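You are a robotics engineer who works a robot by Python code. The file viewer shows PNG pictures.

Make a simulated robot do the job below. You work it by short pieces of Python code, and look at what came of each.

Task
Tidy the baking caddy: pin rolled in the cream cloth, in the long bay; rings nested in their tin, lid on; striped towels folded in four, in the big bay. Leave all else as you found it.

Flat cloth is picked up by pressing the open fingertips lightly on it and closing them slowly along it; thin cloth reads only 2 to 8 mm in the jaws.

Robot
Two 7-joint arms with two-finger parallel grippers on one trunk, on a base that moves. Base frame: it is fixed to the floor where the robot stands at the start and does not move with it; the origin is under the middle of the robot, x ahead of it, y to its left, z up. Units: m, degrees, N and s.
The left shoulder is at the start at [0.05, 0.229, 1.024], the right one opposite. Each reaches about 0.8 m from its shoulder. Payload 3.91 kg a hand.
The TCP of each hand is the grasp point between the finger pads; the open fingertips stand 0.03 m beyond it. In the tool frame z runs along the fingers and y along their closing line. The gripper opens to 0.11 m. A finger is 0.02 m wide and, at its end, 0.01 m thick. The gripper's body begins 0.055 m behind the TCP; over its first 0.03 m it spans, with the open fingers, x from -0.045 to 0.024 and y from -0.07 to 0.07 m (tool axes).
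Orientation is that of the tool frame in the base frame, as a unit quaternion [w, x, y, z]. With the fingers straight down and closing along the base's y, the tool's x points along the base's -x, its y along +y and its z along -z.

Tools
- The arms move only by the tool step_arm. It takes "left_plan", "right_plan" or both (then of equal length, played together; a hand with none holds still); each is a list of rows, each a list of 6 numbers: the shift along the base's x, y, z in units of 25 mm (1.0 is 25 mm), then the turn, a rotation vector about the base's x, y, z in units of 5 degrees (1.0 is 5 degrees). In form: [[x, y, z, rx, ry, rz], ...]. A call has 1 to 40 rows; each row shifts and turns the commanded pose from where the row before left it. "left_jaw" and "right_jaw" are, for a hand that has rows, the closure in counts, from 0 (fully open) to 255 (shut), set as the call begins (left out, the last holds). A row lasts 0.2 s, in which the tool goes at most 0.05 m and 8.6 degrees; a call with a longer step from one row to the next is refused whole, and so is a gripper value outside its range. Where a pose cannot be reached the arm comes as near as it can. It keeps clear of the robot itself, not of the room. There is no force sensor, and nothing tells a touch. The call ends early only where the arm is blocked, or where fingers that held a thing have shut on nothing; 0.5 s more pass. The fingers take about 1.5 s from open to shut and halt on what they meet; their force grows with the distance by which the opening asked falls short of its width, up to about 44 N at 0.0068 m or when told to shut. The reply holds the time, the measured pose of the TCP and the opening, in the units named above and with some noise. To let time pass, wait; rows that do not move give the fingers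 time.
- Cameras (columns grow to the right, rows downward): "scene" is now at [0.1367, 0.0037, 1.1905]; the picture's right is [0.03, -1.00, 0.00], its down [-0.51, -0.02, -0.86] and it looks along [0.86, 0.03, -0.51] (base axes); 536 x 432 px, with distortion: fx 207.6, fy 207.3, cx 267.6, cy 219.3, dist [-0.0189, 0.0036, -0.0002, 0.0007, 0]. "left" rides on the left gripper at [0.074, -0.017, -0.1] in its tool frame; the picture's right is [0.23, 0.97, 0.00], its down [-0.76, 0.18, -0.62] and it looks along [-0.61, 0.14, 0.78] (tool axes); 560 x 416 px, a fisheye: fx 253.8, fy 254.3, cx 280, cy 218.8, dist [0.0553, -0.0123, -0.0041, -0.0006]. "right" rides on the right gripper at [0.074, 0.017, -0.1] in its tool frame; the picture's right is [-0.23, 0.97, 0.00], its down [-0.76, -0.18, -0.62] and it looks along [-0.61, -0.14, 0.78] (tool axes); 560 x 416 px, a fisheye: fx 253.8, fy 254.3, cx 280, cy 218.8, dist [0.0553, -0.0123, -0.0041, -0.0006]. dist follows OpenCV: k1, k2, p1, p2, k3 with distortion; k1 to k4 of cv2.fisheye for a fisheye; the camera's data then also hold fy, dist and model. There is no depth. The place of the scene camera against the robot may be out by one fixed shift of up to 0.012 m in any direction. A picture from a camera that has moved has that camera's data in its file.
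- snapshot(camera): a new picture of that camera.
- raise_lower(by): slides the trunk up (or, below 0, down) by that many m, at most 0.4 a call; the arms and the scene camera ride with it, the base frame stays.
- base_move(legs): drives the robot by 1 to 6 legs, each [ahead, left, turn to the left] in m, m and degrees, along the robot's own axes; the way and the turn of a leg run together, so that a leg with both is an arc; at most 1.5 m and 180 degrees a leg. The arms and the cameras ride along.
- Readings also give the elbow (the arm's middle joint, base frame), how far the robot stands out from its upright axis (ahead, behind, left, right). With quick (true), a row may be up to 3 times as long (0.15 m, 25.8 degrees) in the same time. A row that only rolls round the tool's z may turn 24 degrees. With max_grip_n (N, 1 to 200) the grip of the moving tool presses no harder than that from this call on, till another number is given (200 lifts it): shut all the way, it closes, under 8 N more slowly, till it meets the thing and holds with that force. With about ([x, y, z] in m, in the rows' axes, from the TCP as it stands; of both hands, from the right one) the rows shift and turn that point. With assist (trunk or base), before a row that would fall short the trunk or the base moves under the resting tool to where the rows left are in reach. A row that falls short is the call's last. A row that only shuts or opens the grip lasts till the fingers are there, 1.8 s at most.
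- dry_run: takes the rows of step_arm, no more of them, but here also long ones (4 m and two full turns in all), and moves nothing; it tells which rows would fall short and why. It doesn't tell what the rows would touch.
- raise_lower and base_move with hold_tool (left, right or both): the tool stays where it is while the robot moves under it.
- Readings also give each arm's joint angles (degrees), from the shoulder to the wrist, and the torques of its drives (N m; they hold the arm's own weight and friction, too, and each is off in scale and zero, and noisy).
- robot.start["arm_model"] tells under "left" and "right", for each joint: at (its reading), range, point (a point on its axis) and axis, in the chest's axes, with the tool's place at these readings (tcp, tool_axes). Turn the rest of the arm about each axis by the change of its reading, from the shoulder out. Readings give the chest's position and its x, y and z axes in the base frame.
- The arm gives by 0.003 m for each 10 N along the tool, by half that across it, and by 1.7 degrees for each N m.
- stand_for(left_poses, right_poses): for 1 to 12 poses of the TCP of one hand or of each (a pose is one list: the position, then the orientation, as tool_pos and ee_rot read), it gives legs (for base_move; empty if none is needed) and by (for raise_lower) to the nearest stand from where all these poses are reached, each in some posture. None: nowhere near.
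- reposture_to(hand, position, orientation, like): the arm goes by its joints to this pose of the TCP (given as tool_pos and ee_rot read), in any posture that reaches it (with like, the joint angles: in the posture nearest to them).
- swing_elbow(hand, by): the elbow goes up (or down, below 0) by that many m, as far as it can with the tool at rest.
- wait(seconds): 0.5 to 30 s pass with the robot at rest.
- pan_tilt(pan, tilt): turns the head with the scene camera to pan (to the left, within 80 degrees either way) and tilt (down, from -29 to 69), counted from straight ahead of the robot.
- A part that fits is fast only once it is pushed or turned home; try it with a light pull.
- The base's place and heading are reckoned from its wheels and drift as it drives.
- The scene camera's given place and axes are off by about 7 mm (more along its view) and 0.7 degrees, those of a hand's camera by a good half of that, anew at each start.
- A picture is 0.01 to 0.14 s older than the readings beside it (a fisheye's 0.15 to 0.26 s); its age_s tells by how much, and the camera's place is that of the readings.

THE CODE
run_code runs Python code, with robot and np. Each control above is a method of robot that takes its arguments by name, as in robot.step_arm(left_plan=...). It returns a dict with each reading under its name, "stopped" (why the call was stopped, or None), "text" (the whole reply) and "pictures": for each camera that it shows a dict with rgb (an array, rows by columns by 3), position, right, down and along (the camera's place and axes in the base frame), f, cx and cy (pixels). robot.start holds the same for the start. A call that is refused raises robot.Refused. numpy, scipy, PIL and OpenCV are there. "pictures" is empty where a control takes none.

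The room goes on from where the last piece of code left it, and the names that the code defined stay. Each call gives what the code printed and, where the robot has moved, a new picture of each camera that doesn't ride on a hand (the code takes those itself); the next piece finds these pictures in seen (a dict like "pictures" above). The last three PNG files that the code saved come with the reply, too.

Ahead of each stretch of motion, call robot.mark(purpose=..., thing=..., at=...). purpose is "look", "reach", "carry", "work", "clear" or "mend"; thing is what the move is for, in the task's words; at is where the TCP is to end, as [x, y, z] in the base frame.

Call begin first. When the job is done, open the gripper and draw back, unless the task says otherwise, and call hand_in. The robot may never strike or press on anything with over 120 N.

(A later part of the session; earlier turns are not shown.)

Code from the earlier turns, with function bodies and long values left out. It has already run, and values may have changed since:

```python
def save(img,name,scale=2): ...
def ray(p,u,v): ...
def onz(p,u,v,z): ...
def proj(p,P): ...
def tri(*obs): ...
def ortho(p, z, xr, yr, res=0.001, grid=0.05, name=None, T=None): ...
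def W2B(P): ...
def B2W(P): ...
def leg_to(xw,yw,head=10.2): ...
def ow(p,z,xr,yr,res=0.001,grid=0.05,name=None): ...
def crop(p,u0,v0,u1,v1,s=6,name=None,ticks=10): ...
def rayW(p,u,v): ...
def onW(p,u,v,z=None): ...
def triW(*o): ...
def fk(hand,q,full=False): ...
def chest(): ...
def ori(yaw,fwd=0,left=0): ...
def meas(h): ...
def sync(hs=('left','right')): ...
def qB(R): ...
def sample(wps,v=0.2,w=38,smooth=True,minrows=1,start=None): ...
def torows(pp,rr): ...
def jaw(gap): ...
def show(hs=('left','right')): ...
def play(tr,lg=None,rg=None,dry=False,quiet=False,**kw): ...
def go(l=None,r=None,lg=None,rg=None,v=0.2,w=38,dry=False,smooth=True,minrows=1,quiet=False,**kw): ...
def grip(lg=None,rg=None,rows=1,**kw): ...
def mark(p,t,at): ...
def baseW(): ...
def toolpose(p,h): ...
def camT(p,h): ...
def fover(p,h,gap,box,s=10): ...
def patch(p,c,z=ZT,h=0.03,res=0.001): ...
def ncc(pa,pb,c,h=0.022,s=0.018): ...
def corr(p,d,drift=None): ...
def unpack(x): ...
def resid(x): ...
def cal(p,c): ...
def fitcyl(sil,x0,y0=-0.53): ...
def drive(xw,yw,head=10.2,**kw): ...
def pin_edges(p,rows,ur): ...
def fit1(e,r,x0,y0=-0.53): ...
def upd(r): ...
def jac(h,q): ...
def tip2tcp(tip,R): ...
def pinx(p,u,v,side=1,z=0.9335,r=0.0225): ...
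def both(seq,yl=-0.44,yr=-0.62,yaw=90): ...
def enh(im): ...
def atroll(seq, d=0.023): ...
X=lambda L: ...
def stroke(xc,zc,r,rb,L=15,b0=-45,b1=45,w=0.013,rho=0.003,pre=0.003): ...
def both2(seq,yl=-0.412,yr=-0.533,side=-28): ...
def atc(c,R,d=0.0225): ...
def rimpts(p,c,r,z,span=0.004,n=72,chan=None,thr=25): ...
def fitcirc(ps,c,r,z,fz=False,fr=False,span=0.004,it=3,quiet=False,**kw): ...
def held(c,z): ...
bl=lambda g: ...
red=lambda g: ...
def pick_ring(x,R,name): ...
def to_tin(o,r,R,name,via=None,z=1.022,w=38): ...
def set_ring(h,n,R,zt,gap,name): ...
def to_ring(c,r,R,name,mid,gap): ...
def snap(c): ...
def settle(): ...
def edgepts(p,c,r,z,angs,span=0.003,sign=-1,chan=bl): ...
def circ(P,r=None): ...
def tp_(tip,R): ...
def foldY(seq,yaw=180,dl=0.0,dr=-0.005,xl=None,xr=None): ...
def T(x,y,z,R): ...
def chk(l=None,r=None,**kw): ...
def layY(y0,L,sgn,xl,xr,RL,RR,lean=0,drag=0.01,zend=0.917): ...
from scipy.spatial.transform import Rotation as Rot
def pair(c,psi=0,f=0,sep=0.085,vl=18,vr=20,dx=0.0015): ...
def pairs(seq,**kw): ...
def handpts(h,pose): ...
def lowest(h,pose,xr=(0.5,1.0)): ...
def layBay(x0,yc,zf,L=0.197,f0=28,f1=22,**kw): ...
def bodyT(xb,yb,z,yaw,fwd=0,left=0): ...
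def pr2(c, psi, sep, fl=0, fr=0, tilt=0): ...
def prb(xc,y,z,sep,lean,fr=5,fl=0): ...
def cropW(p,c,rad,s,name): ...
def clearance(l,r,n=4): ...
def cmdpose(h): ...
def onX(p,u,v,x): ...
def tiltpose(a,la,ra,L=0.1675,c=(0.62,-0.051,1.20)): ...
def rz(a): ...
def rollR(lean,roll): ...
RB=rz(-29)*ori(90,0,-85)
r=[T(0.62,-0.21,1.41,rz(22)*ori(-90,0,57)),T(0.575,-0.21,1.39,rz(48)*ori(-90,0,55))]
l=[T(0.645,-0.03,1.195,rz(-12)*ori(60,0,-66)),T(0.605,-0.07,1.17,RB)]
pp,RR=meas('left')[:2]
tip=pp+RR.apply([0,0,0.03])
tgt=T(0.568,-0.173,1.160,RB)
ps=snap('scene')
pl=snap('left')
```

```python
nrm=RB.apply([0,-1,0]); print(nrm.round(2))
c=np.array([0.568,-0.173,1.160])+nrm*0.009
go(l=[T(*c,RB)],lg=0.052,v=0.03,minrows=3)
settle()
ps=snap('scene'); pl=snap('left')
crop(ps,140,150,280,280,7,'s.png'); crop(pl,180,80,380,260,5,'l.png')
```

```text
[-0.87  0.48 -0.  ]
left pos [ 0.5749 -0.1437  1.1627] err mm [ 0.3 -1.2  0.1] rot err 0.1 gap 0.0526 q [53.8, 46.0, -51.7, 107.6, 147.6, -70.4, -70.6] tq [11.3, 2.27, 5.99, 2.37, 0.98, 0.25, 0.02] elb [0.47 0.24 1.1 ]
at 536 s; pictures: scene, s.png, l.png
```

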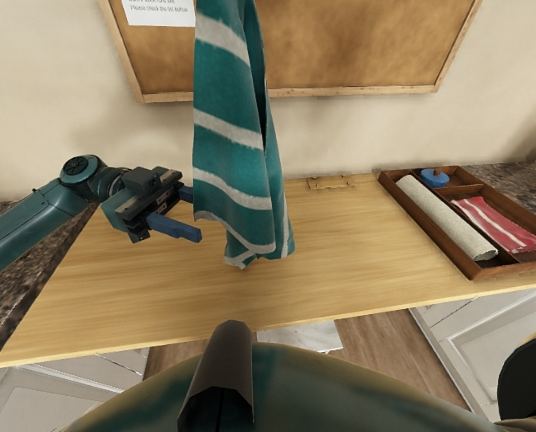

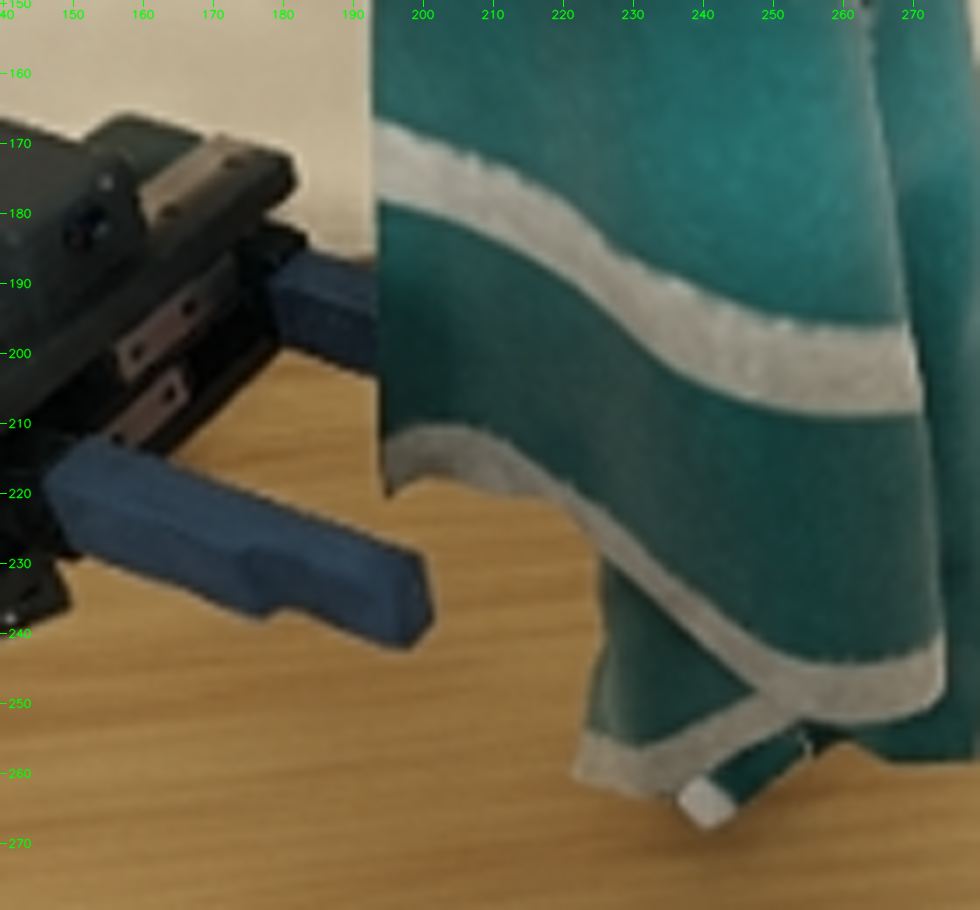

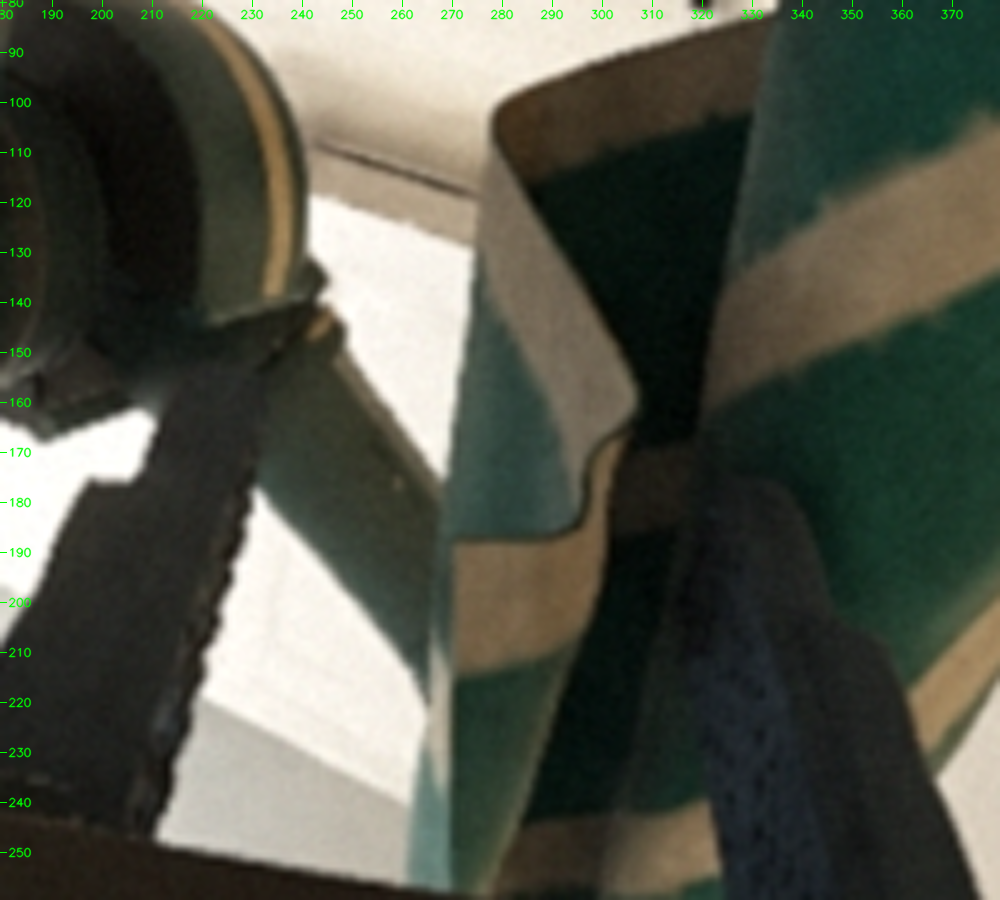

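```python
grip(lg=0,max_grip_n=25)
settle()
ps=snap('scene'); pl=snap('left')
crop(ps,140,150,280,280,7,'s.png'); crop(pl,180,80,380,260,5,'l.png')
```

```text
left pos [ 0.5751 -0.1437  1.1627] err mm [ 0.5 -1.2  0.1] rot err 0.1 gap 0.0022 q [53.8, 46.0, -51.7, 107.5, 147.6, -70.5, -70.6] tq [11.48, 2.35, 5.26, 2.02, 0.86, 0.25, -0.05] elb [0.47 0.24 1.1 ]
at 542 s; pictures: scene, s.png, l.png
```

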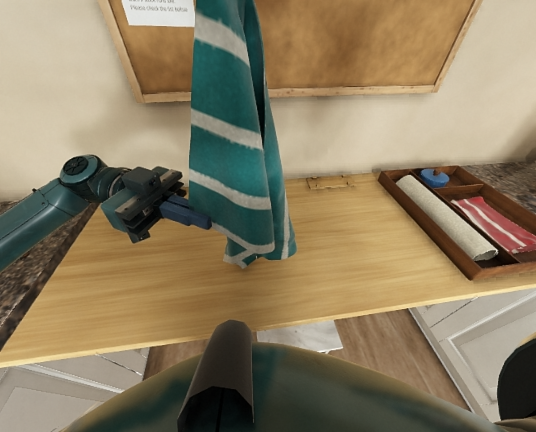

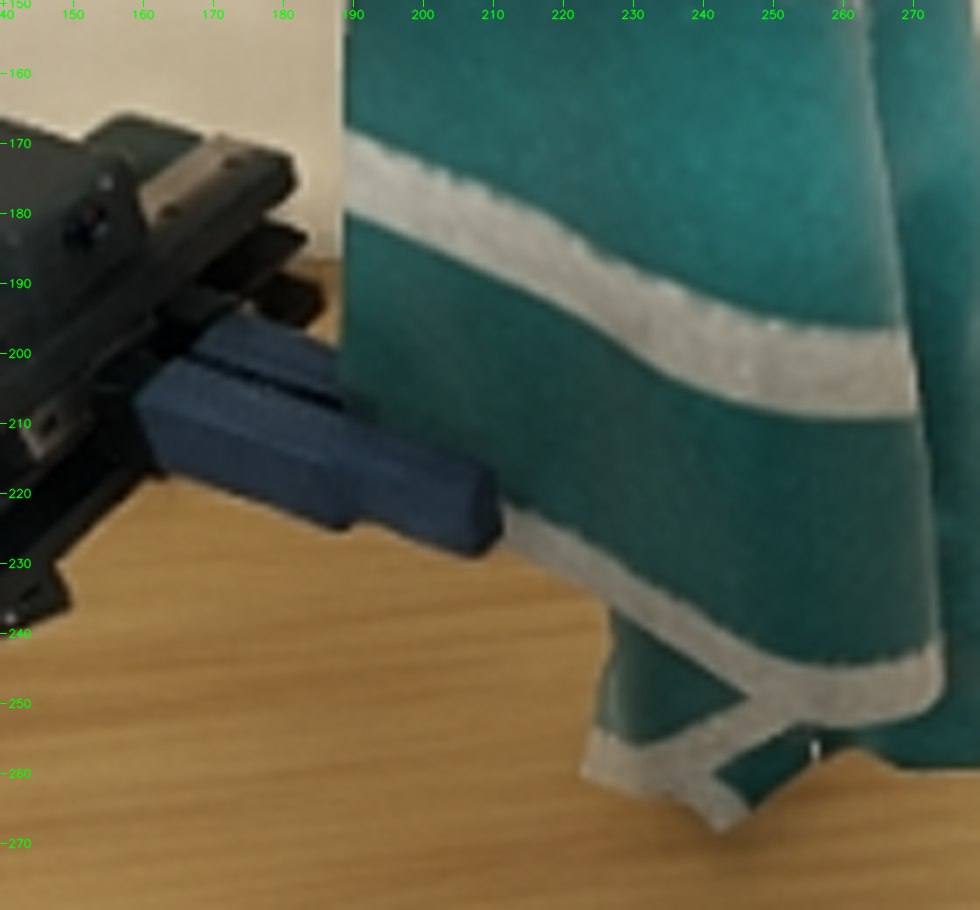

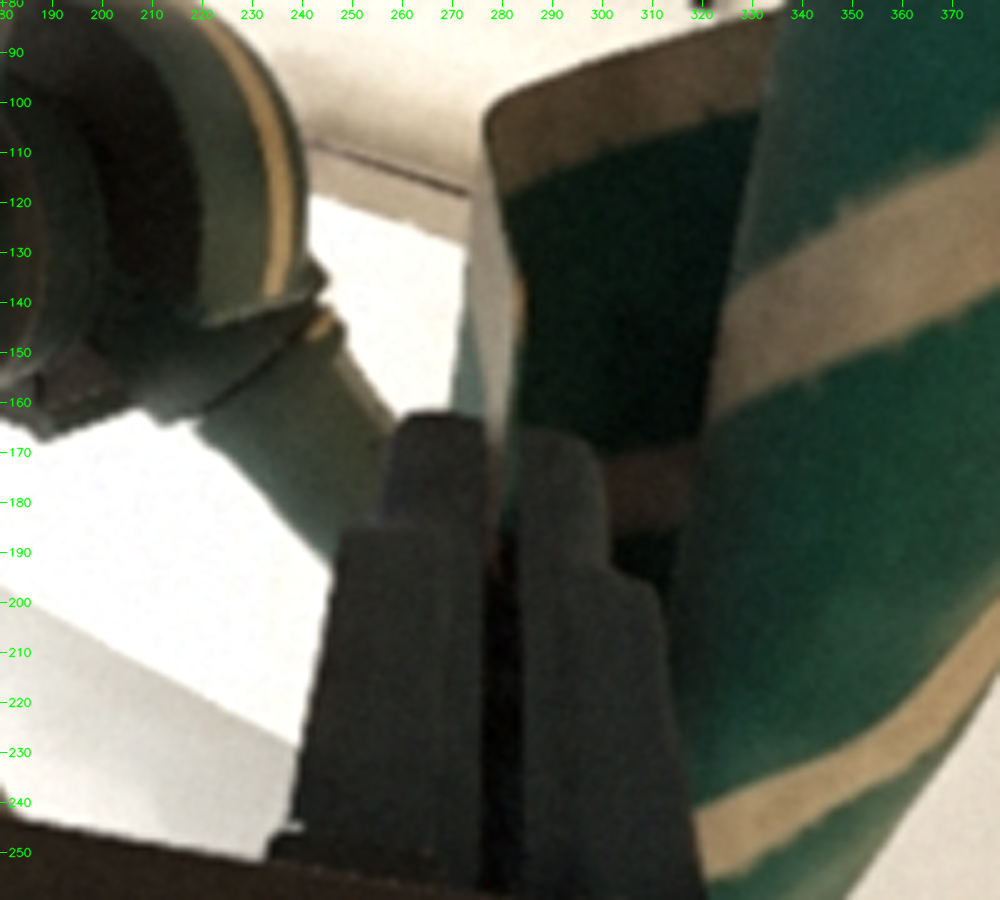

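```python
A0=np.array([0.575,-0.21,1.39]); B0=np.array([0.560,-0.169,1.160])
A1=np.array([0.60,-0.305,1.345]); B1=np.array([0.60,-0.083,1.335])
from scipy.spatial.transform import Slerp
RA0=rz(48)*ori(-90,0,55); RA1=ori(-90,10,55); RB1=ori(90,15,-10)
l=[];r=[]
for k in np.linspace(0,1,6)[1:]:
    A=A0+(A1-A0)*k; d0=(B0-A0); d1=(B1-A1)
    d=d0/np.linalg.norm(d0)*(1-k)+d1/np.linalg.norm(d1)*k; d/=np.linalg.norm(d)
    B=A+d*0.222
    r.append(T(*A,Slerp([0,1],Rot.concatenate([RA0,RA1]))(k))); l.append(T(*B,Slerp([0,1],Rot.concatenate([RB,RB1]))(k)))
    print(A.round(3),B.round(3))
print(chk(l,r),clearance(l,r))
```

```text
[ 0.58  -0.229  1.381] [ 0.567 -0.142  1.177]
[ 0.585 -0.248  1.372] [ 0.574 -0.106  1.201]
[ 0.59  -0.267  1.363] [ 0.583 -0.079  1.245]
[ 0.595 -0.286  1.354] [ 0.592 -0.072  1.294]
[ 0.6   -0.305  1.345] [ 0.6   -0.083  1.335]
14 rows; every row is in reach
OK 0.218
at 542 s; pictures: scene
```

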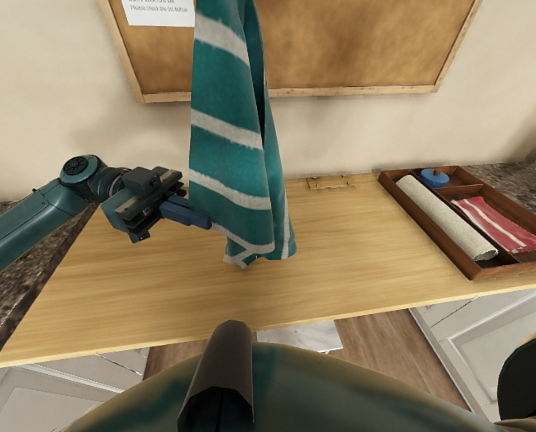

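```python
mark('work','teal striped towel',l[-1][0])
go(l=l,r=r,v=0.15)
settle(); settle()
ps=snap('scene'); pl=snap('left'); pr=snap('right')
save(ps['rgb'],'s.png',2); save(pl['rgb'],'l.png',2); save(pr['rgb'],'r.png',2)
```

```text
left pos [ 0.5923 -0.0798  1.3638] err mm [-0.  -1.7  0.3] rot err 0.4 gap 0.002 q [124.9, 37.6, -70.1, 99.9, 116.9, -107.9, -16.7] tq [10.32, -0.26, 4.07, -2.37, -0.29, -0.25, -0.01] elb [0.49 0.2  1.38]
right pos [ 0.5983 -0.3315  1.3611] err mm [ 1.2 -1.9 -0.8] rot err 0.3 gap 0.002 q [150.4, 56.1, -118.5, 106.2, -18.2, 60.7, 125.1] tq [8.46, -5.58, 4.5, -4.35, 0.41, -0.47, 0.02] elb [ 0.37 -0.68  1.38]
at 547 s; pictures: scene, s.png, l.png, r.png
```

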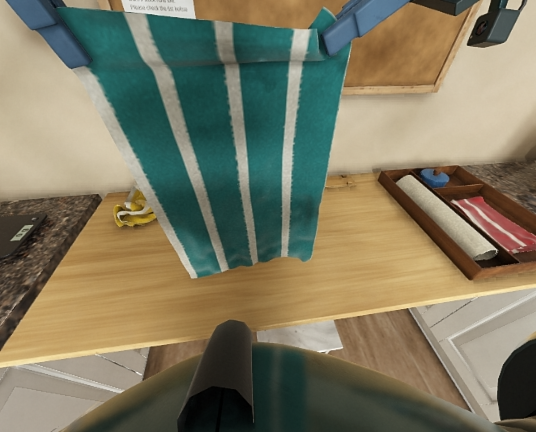

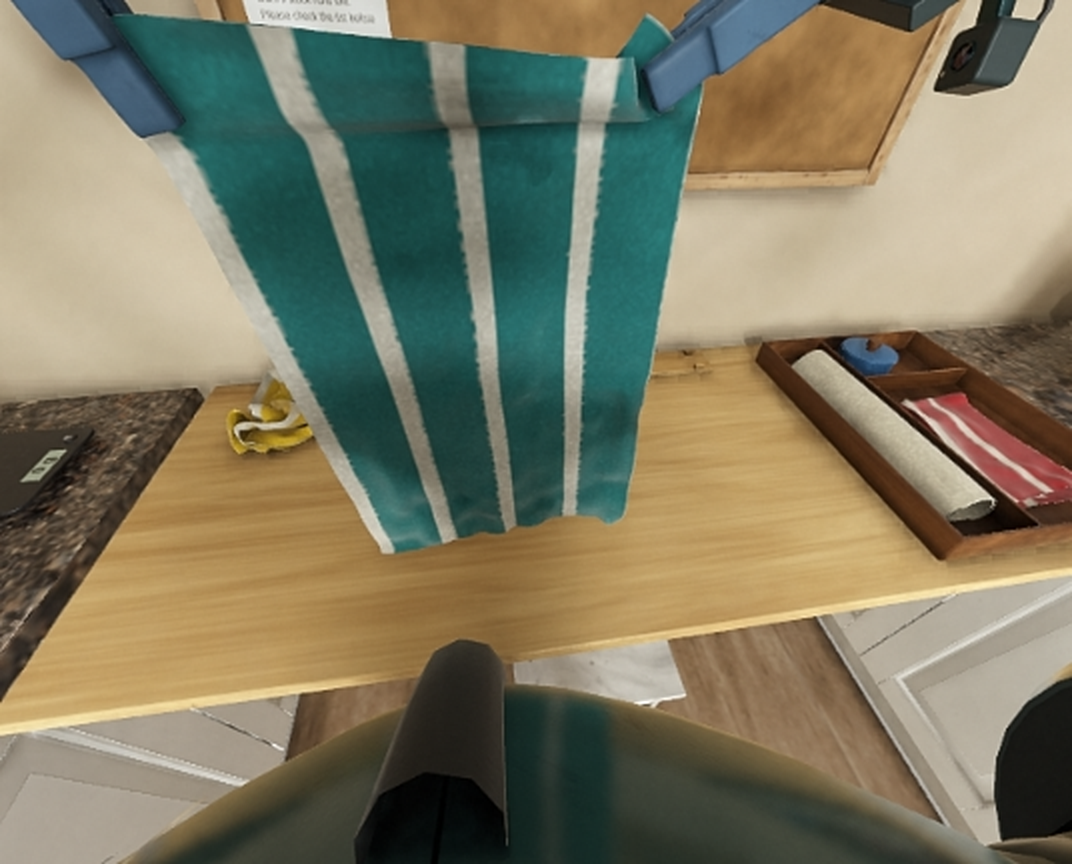

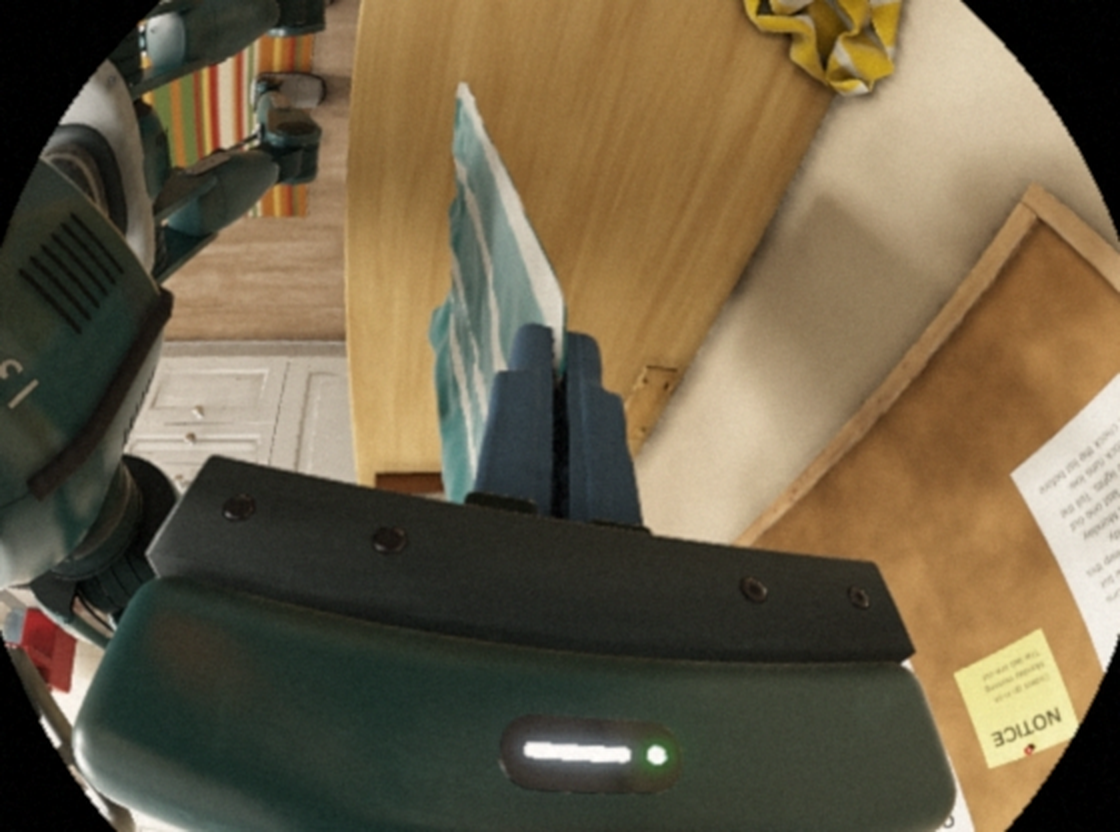

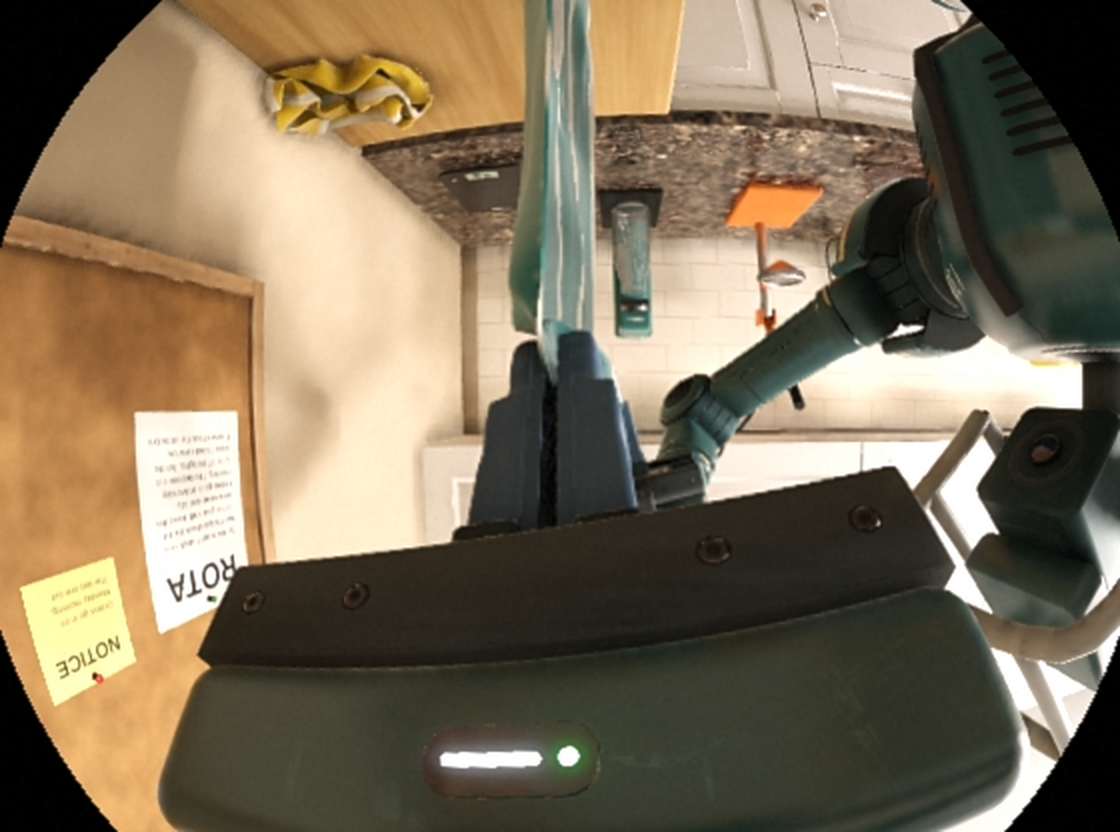

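```python
print(triW((ps,193,276.5),(pl,231,41)))
for u,v in [(193,276.5),(255,263),(311,260)]:
    for x in (0.575,0.59,0.605): print((u,v),onX(ps,u,v,x).round(3))
print('top',[onX(ps,u,v,0.598).round(3) for u,v in [(58,8),(135,13),(222,21),(300,29),(324,8),(350,45)]])
```

```text
(array([ 0.5987, -0.0921,  0.9588]), [0.0008, 0.0008])
(193, 276.5) [ 0.575 -0.105  0.997]
(193, 276.5) [ 0.59  -0.097  0.974]
(193, 276.5) [ 0.605 -0.09   0.95 ]
(255, 263) [ 0.575 -0.227  1.017]
(255, 263) [ 0.59  -0.228  0.994]
(255, 263) [ 0.605 -0.228  0.972]
(311, 260) [ 0.575 -0.342  1.002]
(311, 260) [ 0.59  -0.35   0.979]
(311, 260) [ 0.605 -0.358  0.955]
top [array([ 0.598, -0.088,  1.367]), array([ 0.598, -0.144,  1.364]), array([ 0.598, -0.214,  1.358]), array([ 0.598, -0.285,  1.353]), array([ 0.598, -0.305,  1.367]), array([ 0.598, -0.338,  1.341])]
at 547 s; pictures: none, as the robot has not moved
```

```python
for fw,le in [(35,33),(25,40),(15,45),(30,40),(20,45),(10,50),(0,45),(0,40)]:
    R_=ori(-90,fw,le); print(fw,le,lowest('right',T(0.62,-0.305,0.925,R_),xr=(0.49,1.0)))
for fw in (30,40,45): print(fw,lowest('left',T(0.62,-0.083,0.92,ori(90,fw,-5)),xr=(0.49,1.0)))
def dr(x,h,fl,fr,lr,yl=-0.083,yr=-0.306,dz=0.005,dx=0,ll=-8):
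    return T(x,yl,0.909+h,ori(90,fl,ll)),T(x+dx,yr,0.909+h+dz,ori(-90,fr,lr))
path=[(0.56,0.41,12,8,55),(0.523,0.388,10,5,55),(0.532,0.371,10,5,55),(0.578,0.357,12,8,55),(0.675,0.272,18,14,52),(0.772,0.185,20,15,50)]
ps_=[dr(*p) for p in path]; l=[p[0] for p in ps_]; r=[p[1] for p in ps_]
print(chk(l,r),clearance(l,r))
path2=[(0.765,0.145,22,16,48),(0.71,0.085,28,20,45),(0.66,0.04,35,25,40),(0.63,0.012,40,25,38)]
ps2=[dr(*p) for p in path2]
print(chk(l+[p[0] for p in ps2],r+[p[1] for p in ps2]))
```

```text
35 33 [ 0.529 -0.371  0.933]
25 40 [ 0.574 -0.453  0.937]
15 45 [ 0.58  -0.455  0.932]
30 40 [ 0.573 -0.453  0.932]
20 45 [ 0.579 -0.455  0.928]
10 50 [ 0.583 -0.456  0.922]
0 45 [ 0.623 -0.455  0.942]
0 40 [ 0.623 -0.453  0.955]
30 [ 0.518 -0.052  0.957]
40 [ 0.513 -0.052  0.938]
45 [ 0.512 -0.052  0.929]
13 rows; every row is in reach
OK 0.227
19 rows; every row is in reach
OK
at 547 s; pictures: scene
```

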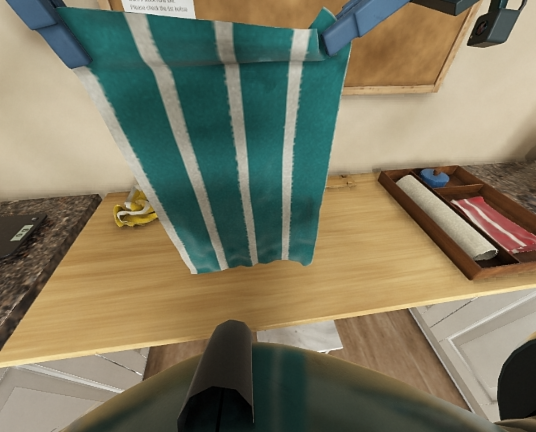

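```python
path=[(0.56,0.412,12,8,55),(0.523,0.392,10,5,55),(0.532,0.371,10,5,55),(0.578,0.357,12,8,55),(0.675,0.272,18,14,52),(0.772,0.185,20,15,50)]
ps_=[dr(*p) for p in path]; l=[p[0] for p in ps_]; r=[p[1] for p in ps_]
mark('work','teal striped towel, first fold',l[-1][0])
go(l=l,r=r,v=[0.075,0.075,0.06,0.09,0.13,0.13])
settle()
ps=snap('scene'); pl=snap('left'); pr=snap('right')
crop(ps,130,110,400,330,4,'s.png'); ow(ps,0.911,(0.48,0.86),(-0.42,0.02),name='o.png'); save(pl['rgb'],'l.png',2)
```

```text
left pos [ 0.7618 -0.081   1.1218] err mm [-0.  -2.2 -0.1] rot err 0.4 gap 0.002 q [101.9, 37.6, -92.6, 96.8, 86.8, -76.3, -30.0] tq [14.36, 1.13, 5.48, -1.44, -0.72, -0.56, 0.05] elb [0.53 0.2  1.28]
right pos [ 0.7678 -0.3297  1.1166] err mm [ 0.7 -0.7 -1. ] rot err 0.5 gap 0.002 q [108.2, 44.7, -115.5, 87.3, -29.8, 44.9, 96.1] tq [13.25, -0.43, 5.04, -2.85, 0.0, -0.47, -0.01] elb [ 0.49 -0.64  1.29]
at 553 s; pictures: scene, s.png, o.png, l.png
```

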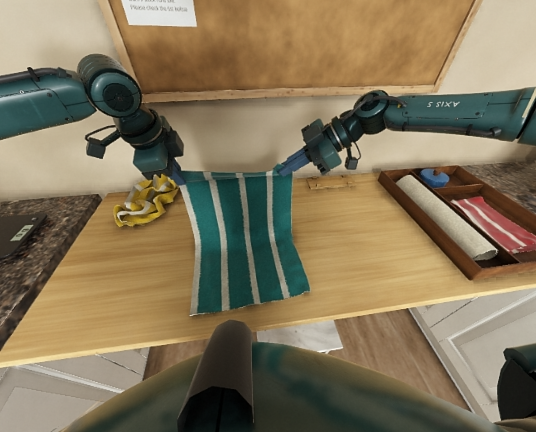

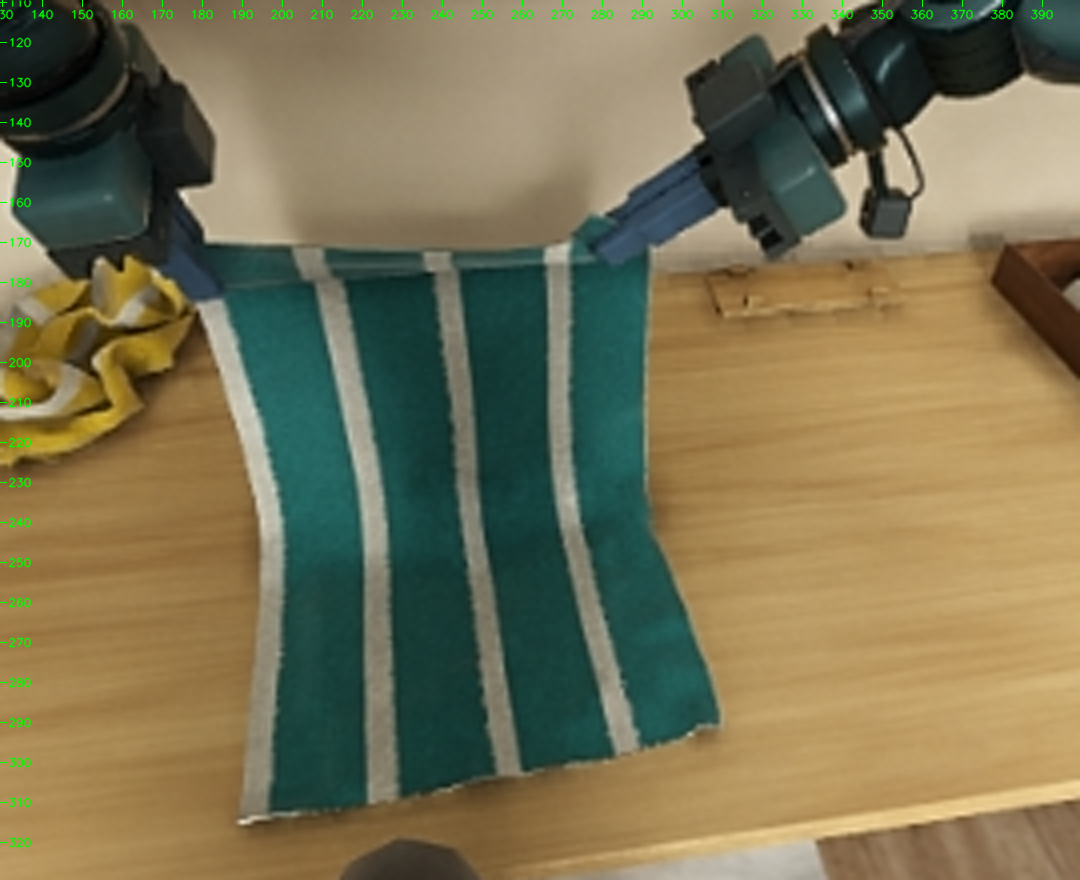

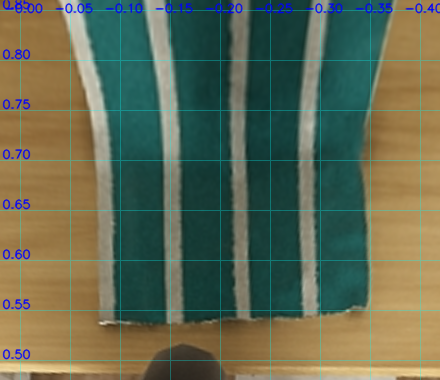

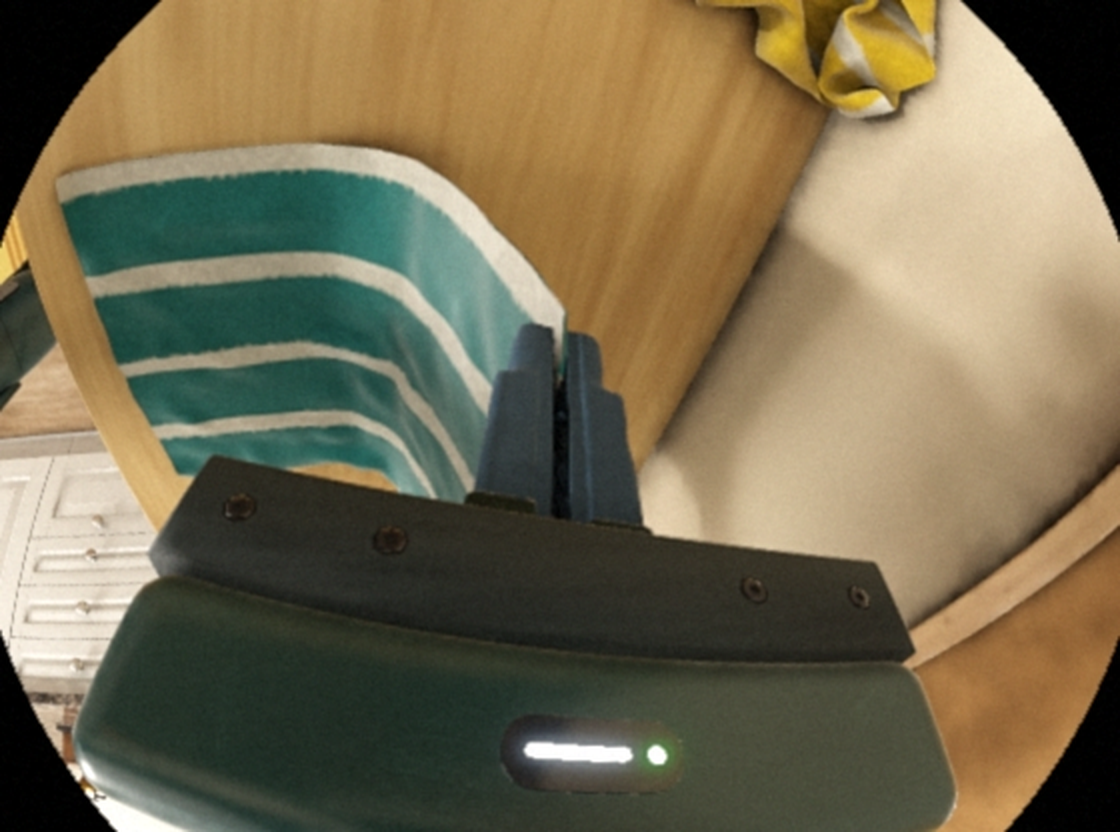

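```python
print(onW(pl,28,89,0.911).round(4),onW(pl,88,237,0.911).round(4),onW(pl,150,71.5,0.911).round(4),onW(pl,46,139,0.911).round(4),onW(pl,62,183,0.911).round(4))
print(onW(ps,189,315.5,0.911).round(4),onW(ps,309.5,291,0.911).round(4))
path2=[(0.757,0.160,22,16,48),(0.69,0.105,28,18,46),(0.625,0.05,35,22,42),(0.592,0.026,38,24,40)]
ps2=[dr(*p,yr=-0.308) for p in path2]; l=[p[0] for p in ps2]; r=[p[1] for p in ps2]
print(chk(l,r),[lowest('right',q) for q in r])
```

```text
[ 0.5356 -0.0871  0.911 ] [ 0.5465 -0.3524  0.911 ] [ 0.6846 -0.083   0.911 ] [ 0.5429 -0.156   0.911 ] [ 0.5436 -0.2288  0.911 ]
[ 0.5365 -0.0786  0.911 ] [ 0.552  -0.3453  0.911 ]
9 rows; every row is in reach
OK [array([ 0.719, -0.459,  1.073]), array([ 0.65 , -0.458,  1.021]), array([ 0.581, -0.457,  0.973]), array([ 0.546, -0.456,  0.952])]
at 553 s; pictures: scene
```

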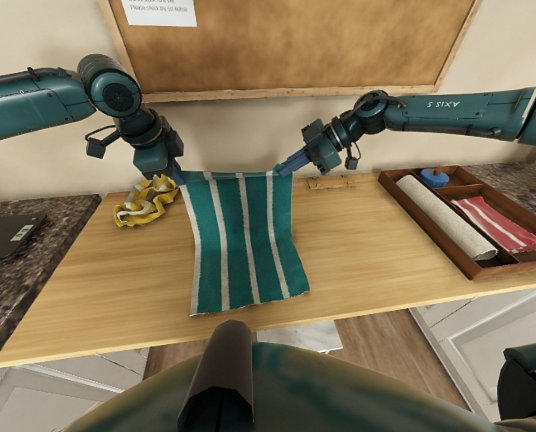

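```python
path2=[(0.752,0.162,22,16,48),(0.685,0.115,28,18,46),(0.62,0.058,35,22,42),(0.592,0.028,38,24,40)]
ps2=[dr(*p,yl=-0.090,yr=-0.314,dx=0.0) for p in path2]; l=[p[0] for p in ps2]; r=[p[1] for p in ps2]
mark('work','teal striped towel, first fold',l[-1][0])
go(l=l,r=r,v=0.11)
settle()
ps=snap('scene'); pl=snap('left'); pr=snap('right')
crop(ps,130,180,400,340,4,'s.png'); save(pl['rgb'],'l.png',2); save(pr['rgb'],'r.png',2)
```

```text
left pos [ 0.5735 -0.0877  0.9608] err mm [-0.2 -1.9  0.4] rot err 0.2 gap 0.002 q [80.3, 44.8, -112.8, 142.8, 22.5, -80.9, 17.8] tq [9.52, 1.82, 3.33, 1.75, -0.25, -1.19, 0.04] elb [0.51 0.23 1.18]
right pos [ 0.5833 -0.3348  0.9621] err mm [ 0.7 -1.5 -0.9] rot err 0.7 gap 0.002 q [95.2, 63.8, -126.5, 131.4, -123.4, 20.0, 161.4] tq [8.13, 0.8, 3.99, 0.73, -0.21, 0.04, 0.04] elb [ 0.42 -0.71  1.23]
at 556 s; pictures: scene, s.png, l.png, r.png
```

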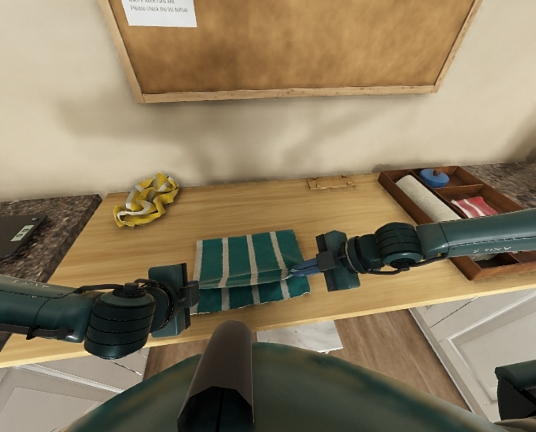

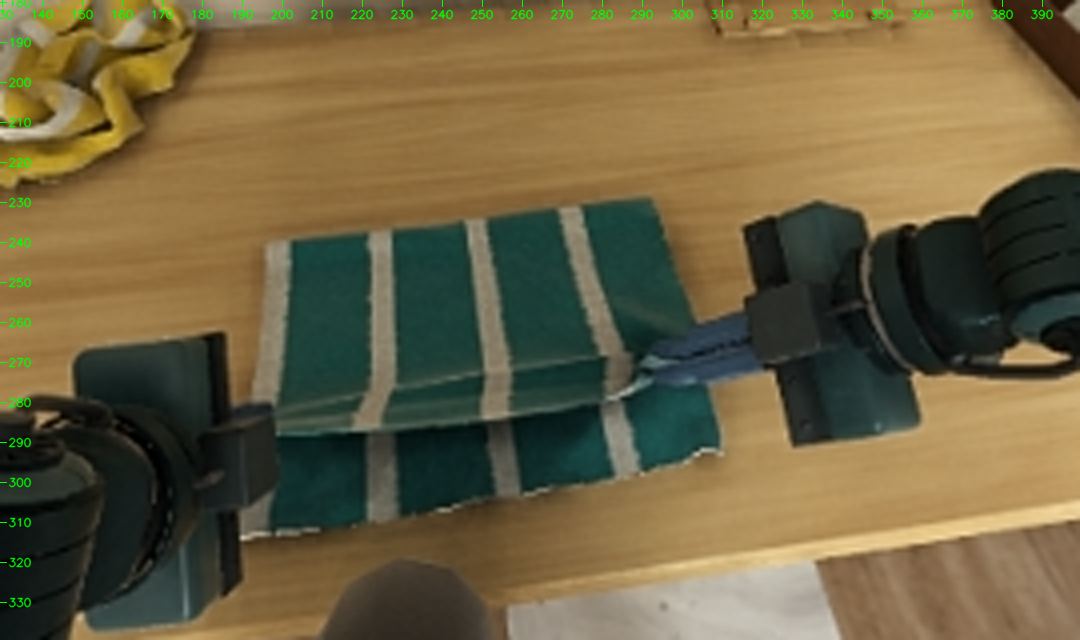

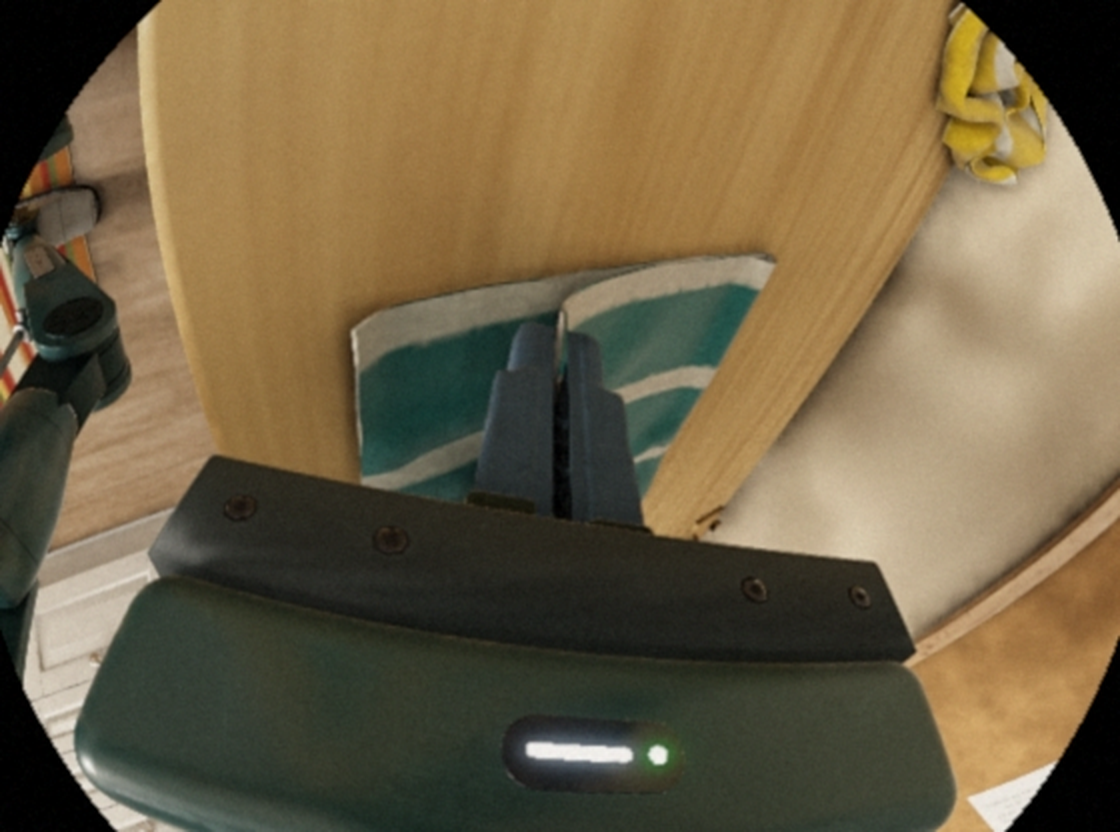

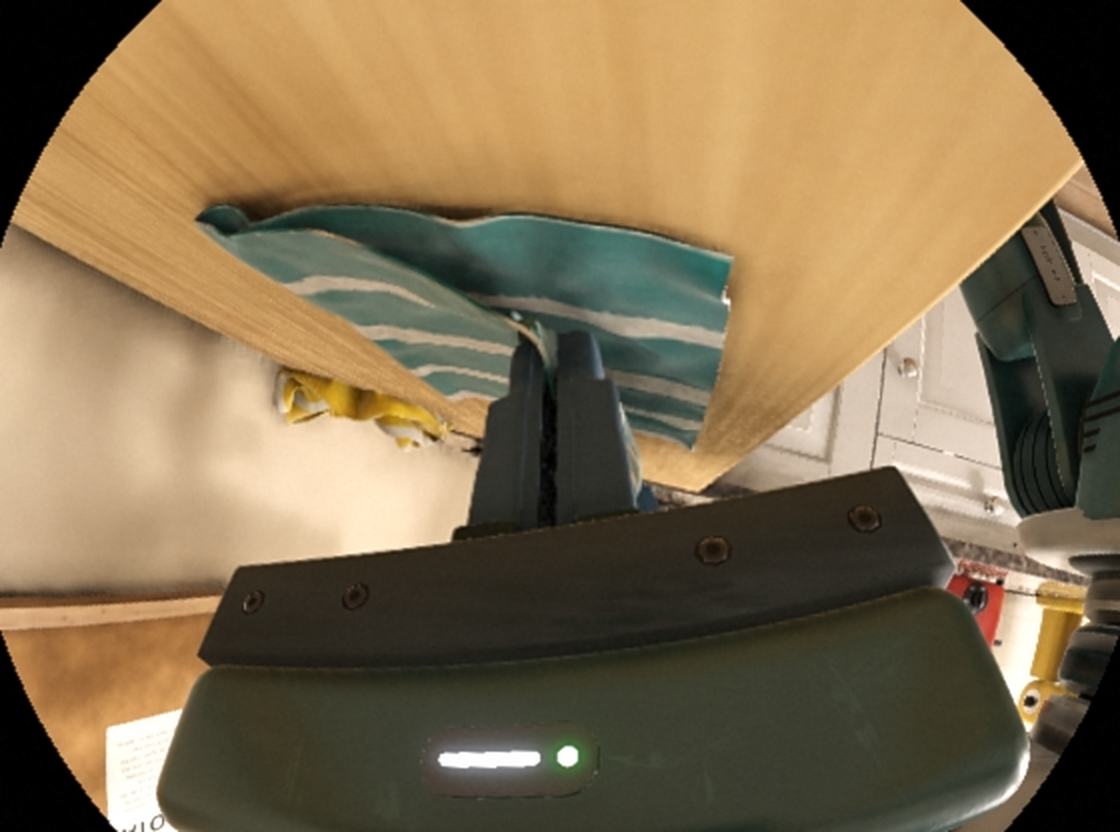

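```python
print('L corner',onW(pl,176,165,0.911).round(4),'edge',onW(pl,280,138,0.911).round(4),'top edge',onW(pl,320,132,0.92).round(4),'fold',onW(pl,387,131,0.92).round(4))
print('R corner',onW(pr,367,129,0.912).round(4),'fold',onW(pr,99,109,0.92).round(4),'edge',onW(pr,260,107,0.915).round(4))
print('scene fold',onW(ps,196,240,0.92).round(4),onW(ps,292,229,0.92).round(4))
ow(ps,0.915,(0.48,0.86),(-0.42,0.02),name='o.png')
```

```text
L corner [ 0.5407 -0.0878  0.911 ] edge [ 0.6118 -0.083   0.911 ] top edge [ 0.6389 -0.0759  0.92  ] fold [ 0.741  -0.0829  0.92  ]
R corner [ 0.5497 -0.3441  0.912 ] fold [ 0.7321 -0.3499  0.92  ] edge [ 0.6036 -0.3527  0.915 ]
scene fold [ 0.7387 -0.0771  0.92  ] [ 0.7398 -0.3484  0.92  ]
at 556 s; pictures: o.png
```

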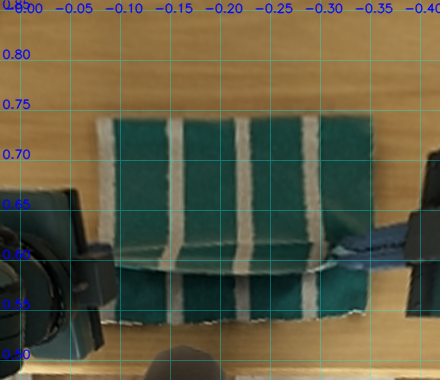

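```python
l1=[T(0.577,-0.092,0.925,ori(90,40,-6)),T(0.568,-0.092,0.917,ori(90,40,-5))]
r1=[T(0.575,-0.316,0.929,ori(-90,22,40)),T(0.564,-0.317,0.920,ori(-90,22,39))]
print(chk(l1,r1),[lowest('right',q) for q in r1],lowest('left',l1[-1],xr=(0.49,1)))
l2=[T(0.552,-0.090,0.922,ori(90,40,-5)),T(0.535,-0.088,0.945,ori(92,35,-5))]
r2=[T(0.555,-0.332,0.930,ori(-90,22,38)),T(0.548,-0.35,0.955,ori(-88,20,35))]
l3=[T(0.545,-0.13,0.99,ori(135,15,-3)),T(0.562,-0.215,0.975,ori(180,0,0))]
r3=[T(0.63,-0.31,1.0,ori(-45,12,18)),T(0.722,-0.215,0.975,ori(0,3,0))]
print(chk(l1+l2+l3,r1+r2+r3),clearance(l1+l2+l3,r1+r2+r3))
```

```text
3 rows; every row is in reach
OK [array([ 0.529, -0.464,  0.943]), array([ 0.518, -0.464,  0.936])] [ 0.502 -0.061  0.969]
17 rows; left hand would fall short: row 2, 3, 4 (row 2: joint 4 at its end (1 is at the shoulder); short by 0.016 m and 2.0 degrees; another posture of the arm reaches the last pose; with assist the robot looks for a place from which the rows are in reach)
left hand would fall short: row 2, 3, 4 (row 2: joint 4 at its end (1 is at the shoulder); short by 0.016 m and 2.0 degrees; another posture of the arm reaches the last pose; with assist the robot looks for a place from which the rows are in reach) 0.058
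at 556 s; pictures: scene
```

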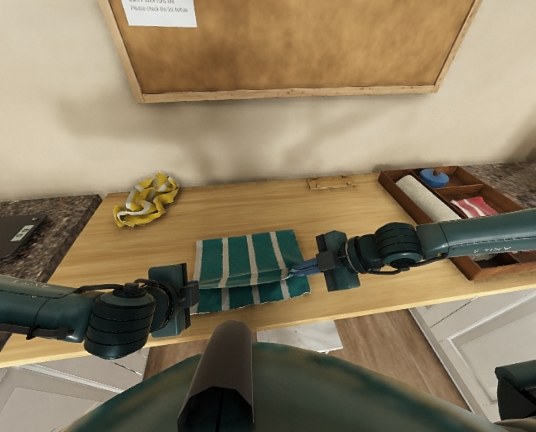

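```python
l1=[T(0.577,-0.092,0.929,ori(90,35,-6)),T(0.567,-0.092,0.924,ori(90,32,-5))]
r1=[T(0.575,-0.316,0.933,ori(-90,22,40)),T(0.563,-0.317,0.927,ori(-90,22,39))]
l2=[T(0.563,-0.075,0.926,ori(90,29,-5)),T(0.558,-0.052,0.935,ori(92,25,-5))]
r2=[T(0.560,-0.338,0.933,ori(-90,22,38)),T(0.558,-0.36,0.95,ori(-88,20,35))]
l3=[T(0.555,-0.08,0.98,ori(115,15,-3)),T(0.558,-0.15,0.99,ori(150,5,-3)),T(0.56,-0.215,0.975,ori(180,0,0))]
r3=[T(0.60,-0.34,0.995,ori(-60,15,24)),T(0.67,-0.28,0.995,ori(-30,8,12)),T(0.722,-0.215,0.975,ori(0,3,0))]
res=chk(l1+l2+l3,r1+r2+r3); print(res,clearance(l1+l2+l3,r1+r2+r3))
if res=='OK':
    mark('work','teal striped towel, first fold',l1[-1][0])
    go(l=l1,r=r1,v=0.06,quiet=True)
    mark('clear','teal striped towel',l2[-1][0])
    grip(lg=0.018,rg=0.018,quiet=True)
    go(l=l2,r=r2,v=0.07)
    settle()
    ps=snap('scene'); pl=snap('left'); pr=snap('right')
    crop(ps,130,180,400,340,4,'s.png'); save(pl['rgb'],'l.png',2); save(pr['rgb'],'r.png',2)
```

```text
17 rows; left hand would fall short: row 3 (row 3: joint 4 at its end (1 is at the shoulder); short by 0.015 m and 4.0 degrees; another posture of the arm reaches the last pose; with assist the robot looks for a place from which the rows are in reach)
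left hand would fall short: row 3 (row 3: joint 4 at its end (1 is at the shoulder); short by 0.015 m and 4.0 degrees; another posture of the arm reaches the last pose; with assist the robot looks for a place from which the rows are in reach) 0.058
at 556 s; pictures: scene
```

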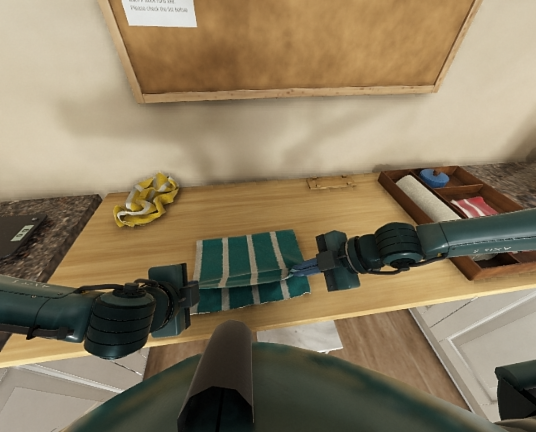

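```python
l1=[T(0.577,-0.092,0.929,ori(90,33,-2)),T(0.567,-0.092,0.924,ori(90,29,2))]
l2=[T(0.565,-0.075,0.926,ori(90,25,4)),T(0.562,-0.052,0.935,ori(92,19,6))]
l3=[T(0.558,-0.08,0.98,ori(115,10,2)),T(0.558,-0.15,0.99,ori(150,4,-2)),T(0.56,-0.215,0.975,ori(180,0,0))]
res=chk(l1+l2+l3,r1+r2+r3); print(res,clearance(l1+l2+l3,r1+r2+r3))
if res=='OK':
    mark('work','teal striped towel, first fold',l1[-1][0])
    go(l=l1,r=r1,v=0.06,quiet=True)
    mark('clear','teal striped towel',l2[-1][0])
    grip(lg=0.018,rg=0.018,quiet=True)
    go(l=l2,r=r2,v=0.07)
    settle()
    ps=snap('scene'); pl=snap('left'); pr=snap('right')
    crop(ps,130,180,400,340,4,'s.png'); save(pl['rgb'],'l.png',2); save(pr['rgb'],'r.png',2)
```

```text
18 rows; every row is in reach
OK 0.058
left pos [ 0.5527 -0.0562  0.9635] err mm [ 0.4 -1.   0.3] rot err 0.3 gap 0.018 q [84.5, 42.8, -105.7, 138.9, 54.9, -89.6, 13.6] tq [10.72, 0.51, 4.29, 2.13, -0.15, -0.18, -0.06] elb [0.52 0.22 1.2 ]
right pos [ 0.5503 -0.3793  0.9725] err mm [ 0.7 -2.1 -0.6] rot err 0.2 gap 0.018 q [88.3, 77.6, -115.1, 137.8, -109.6, 33.0, 143.5] tq [6.16, -0.19, 4.05, 1.27, 0.0, -0.72, 0.04] elb [ 0.35 -0.73  1.22]
at 561 s; pictures: scene, s.png, l.png, r.png
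```

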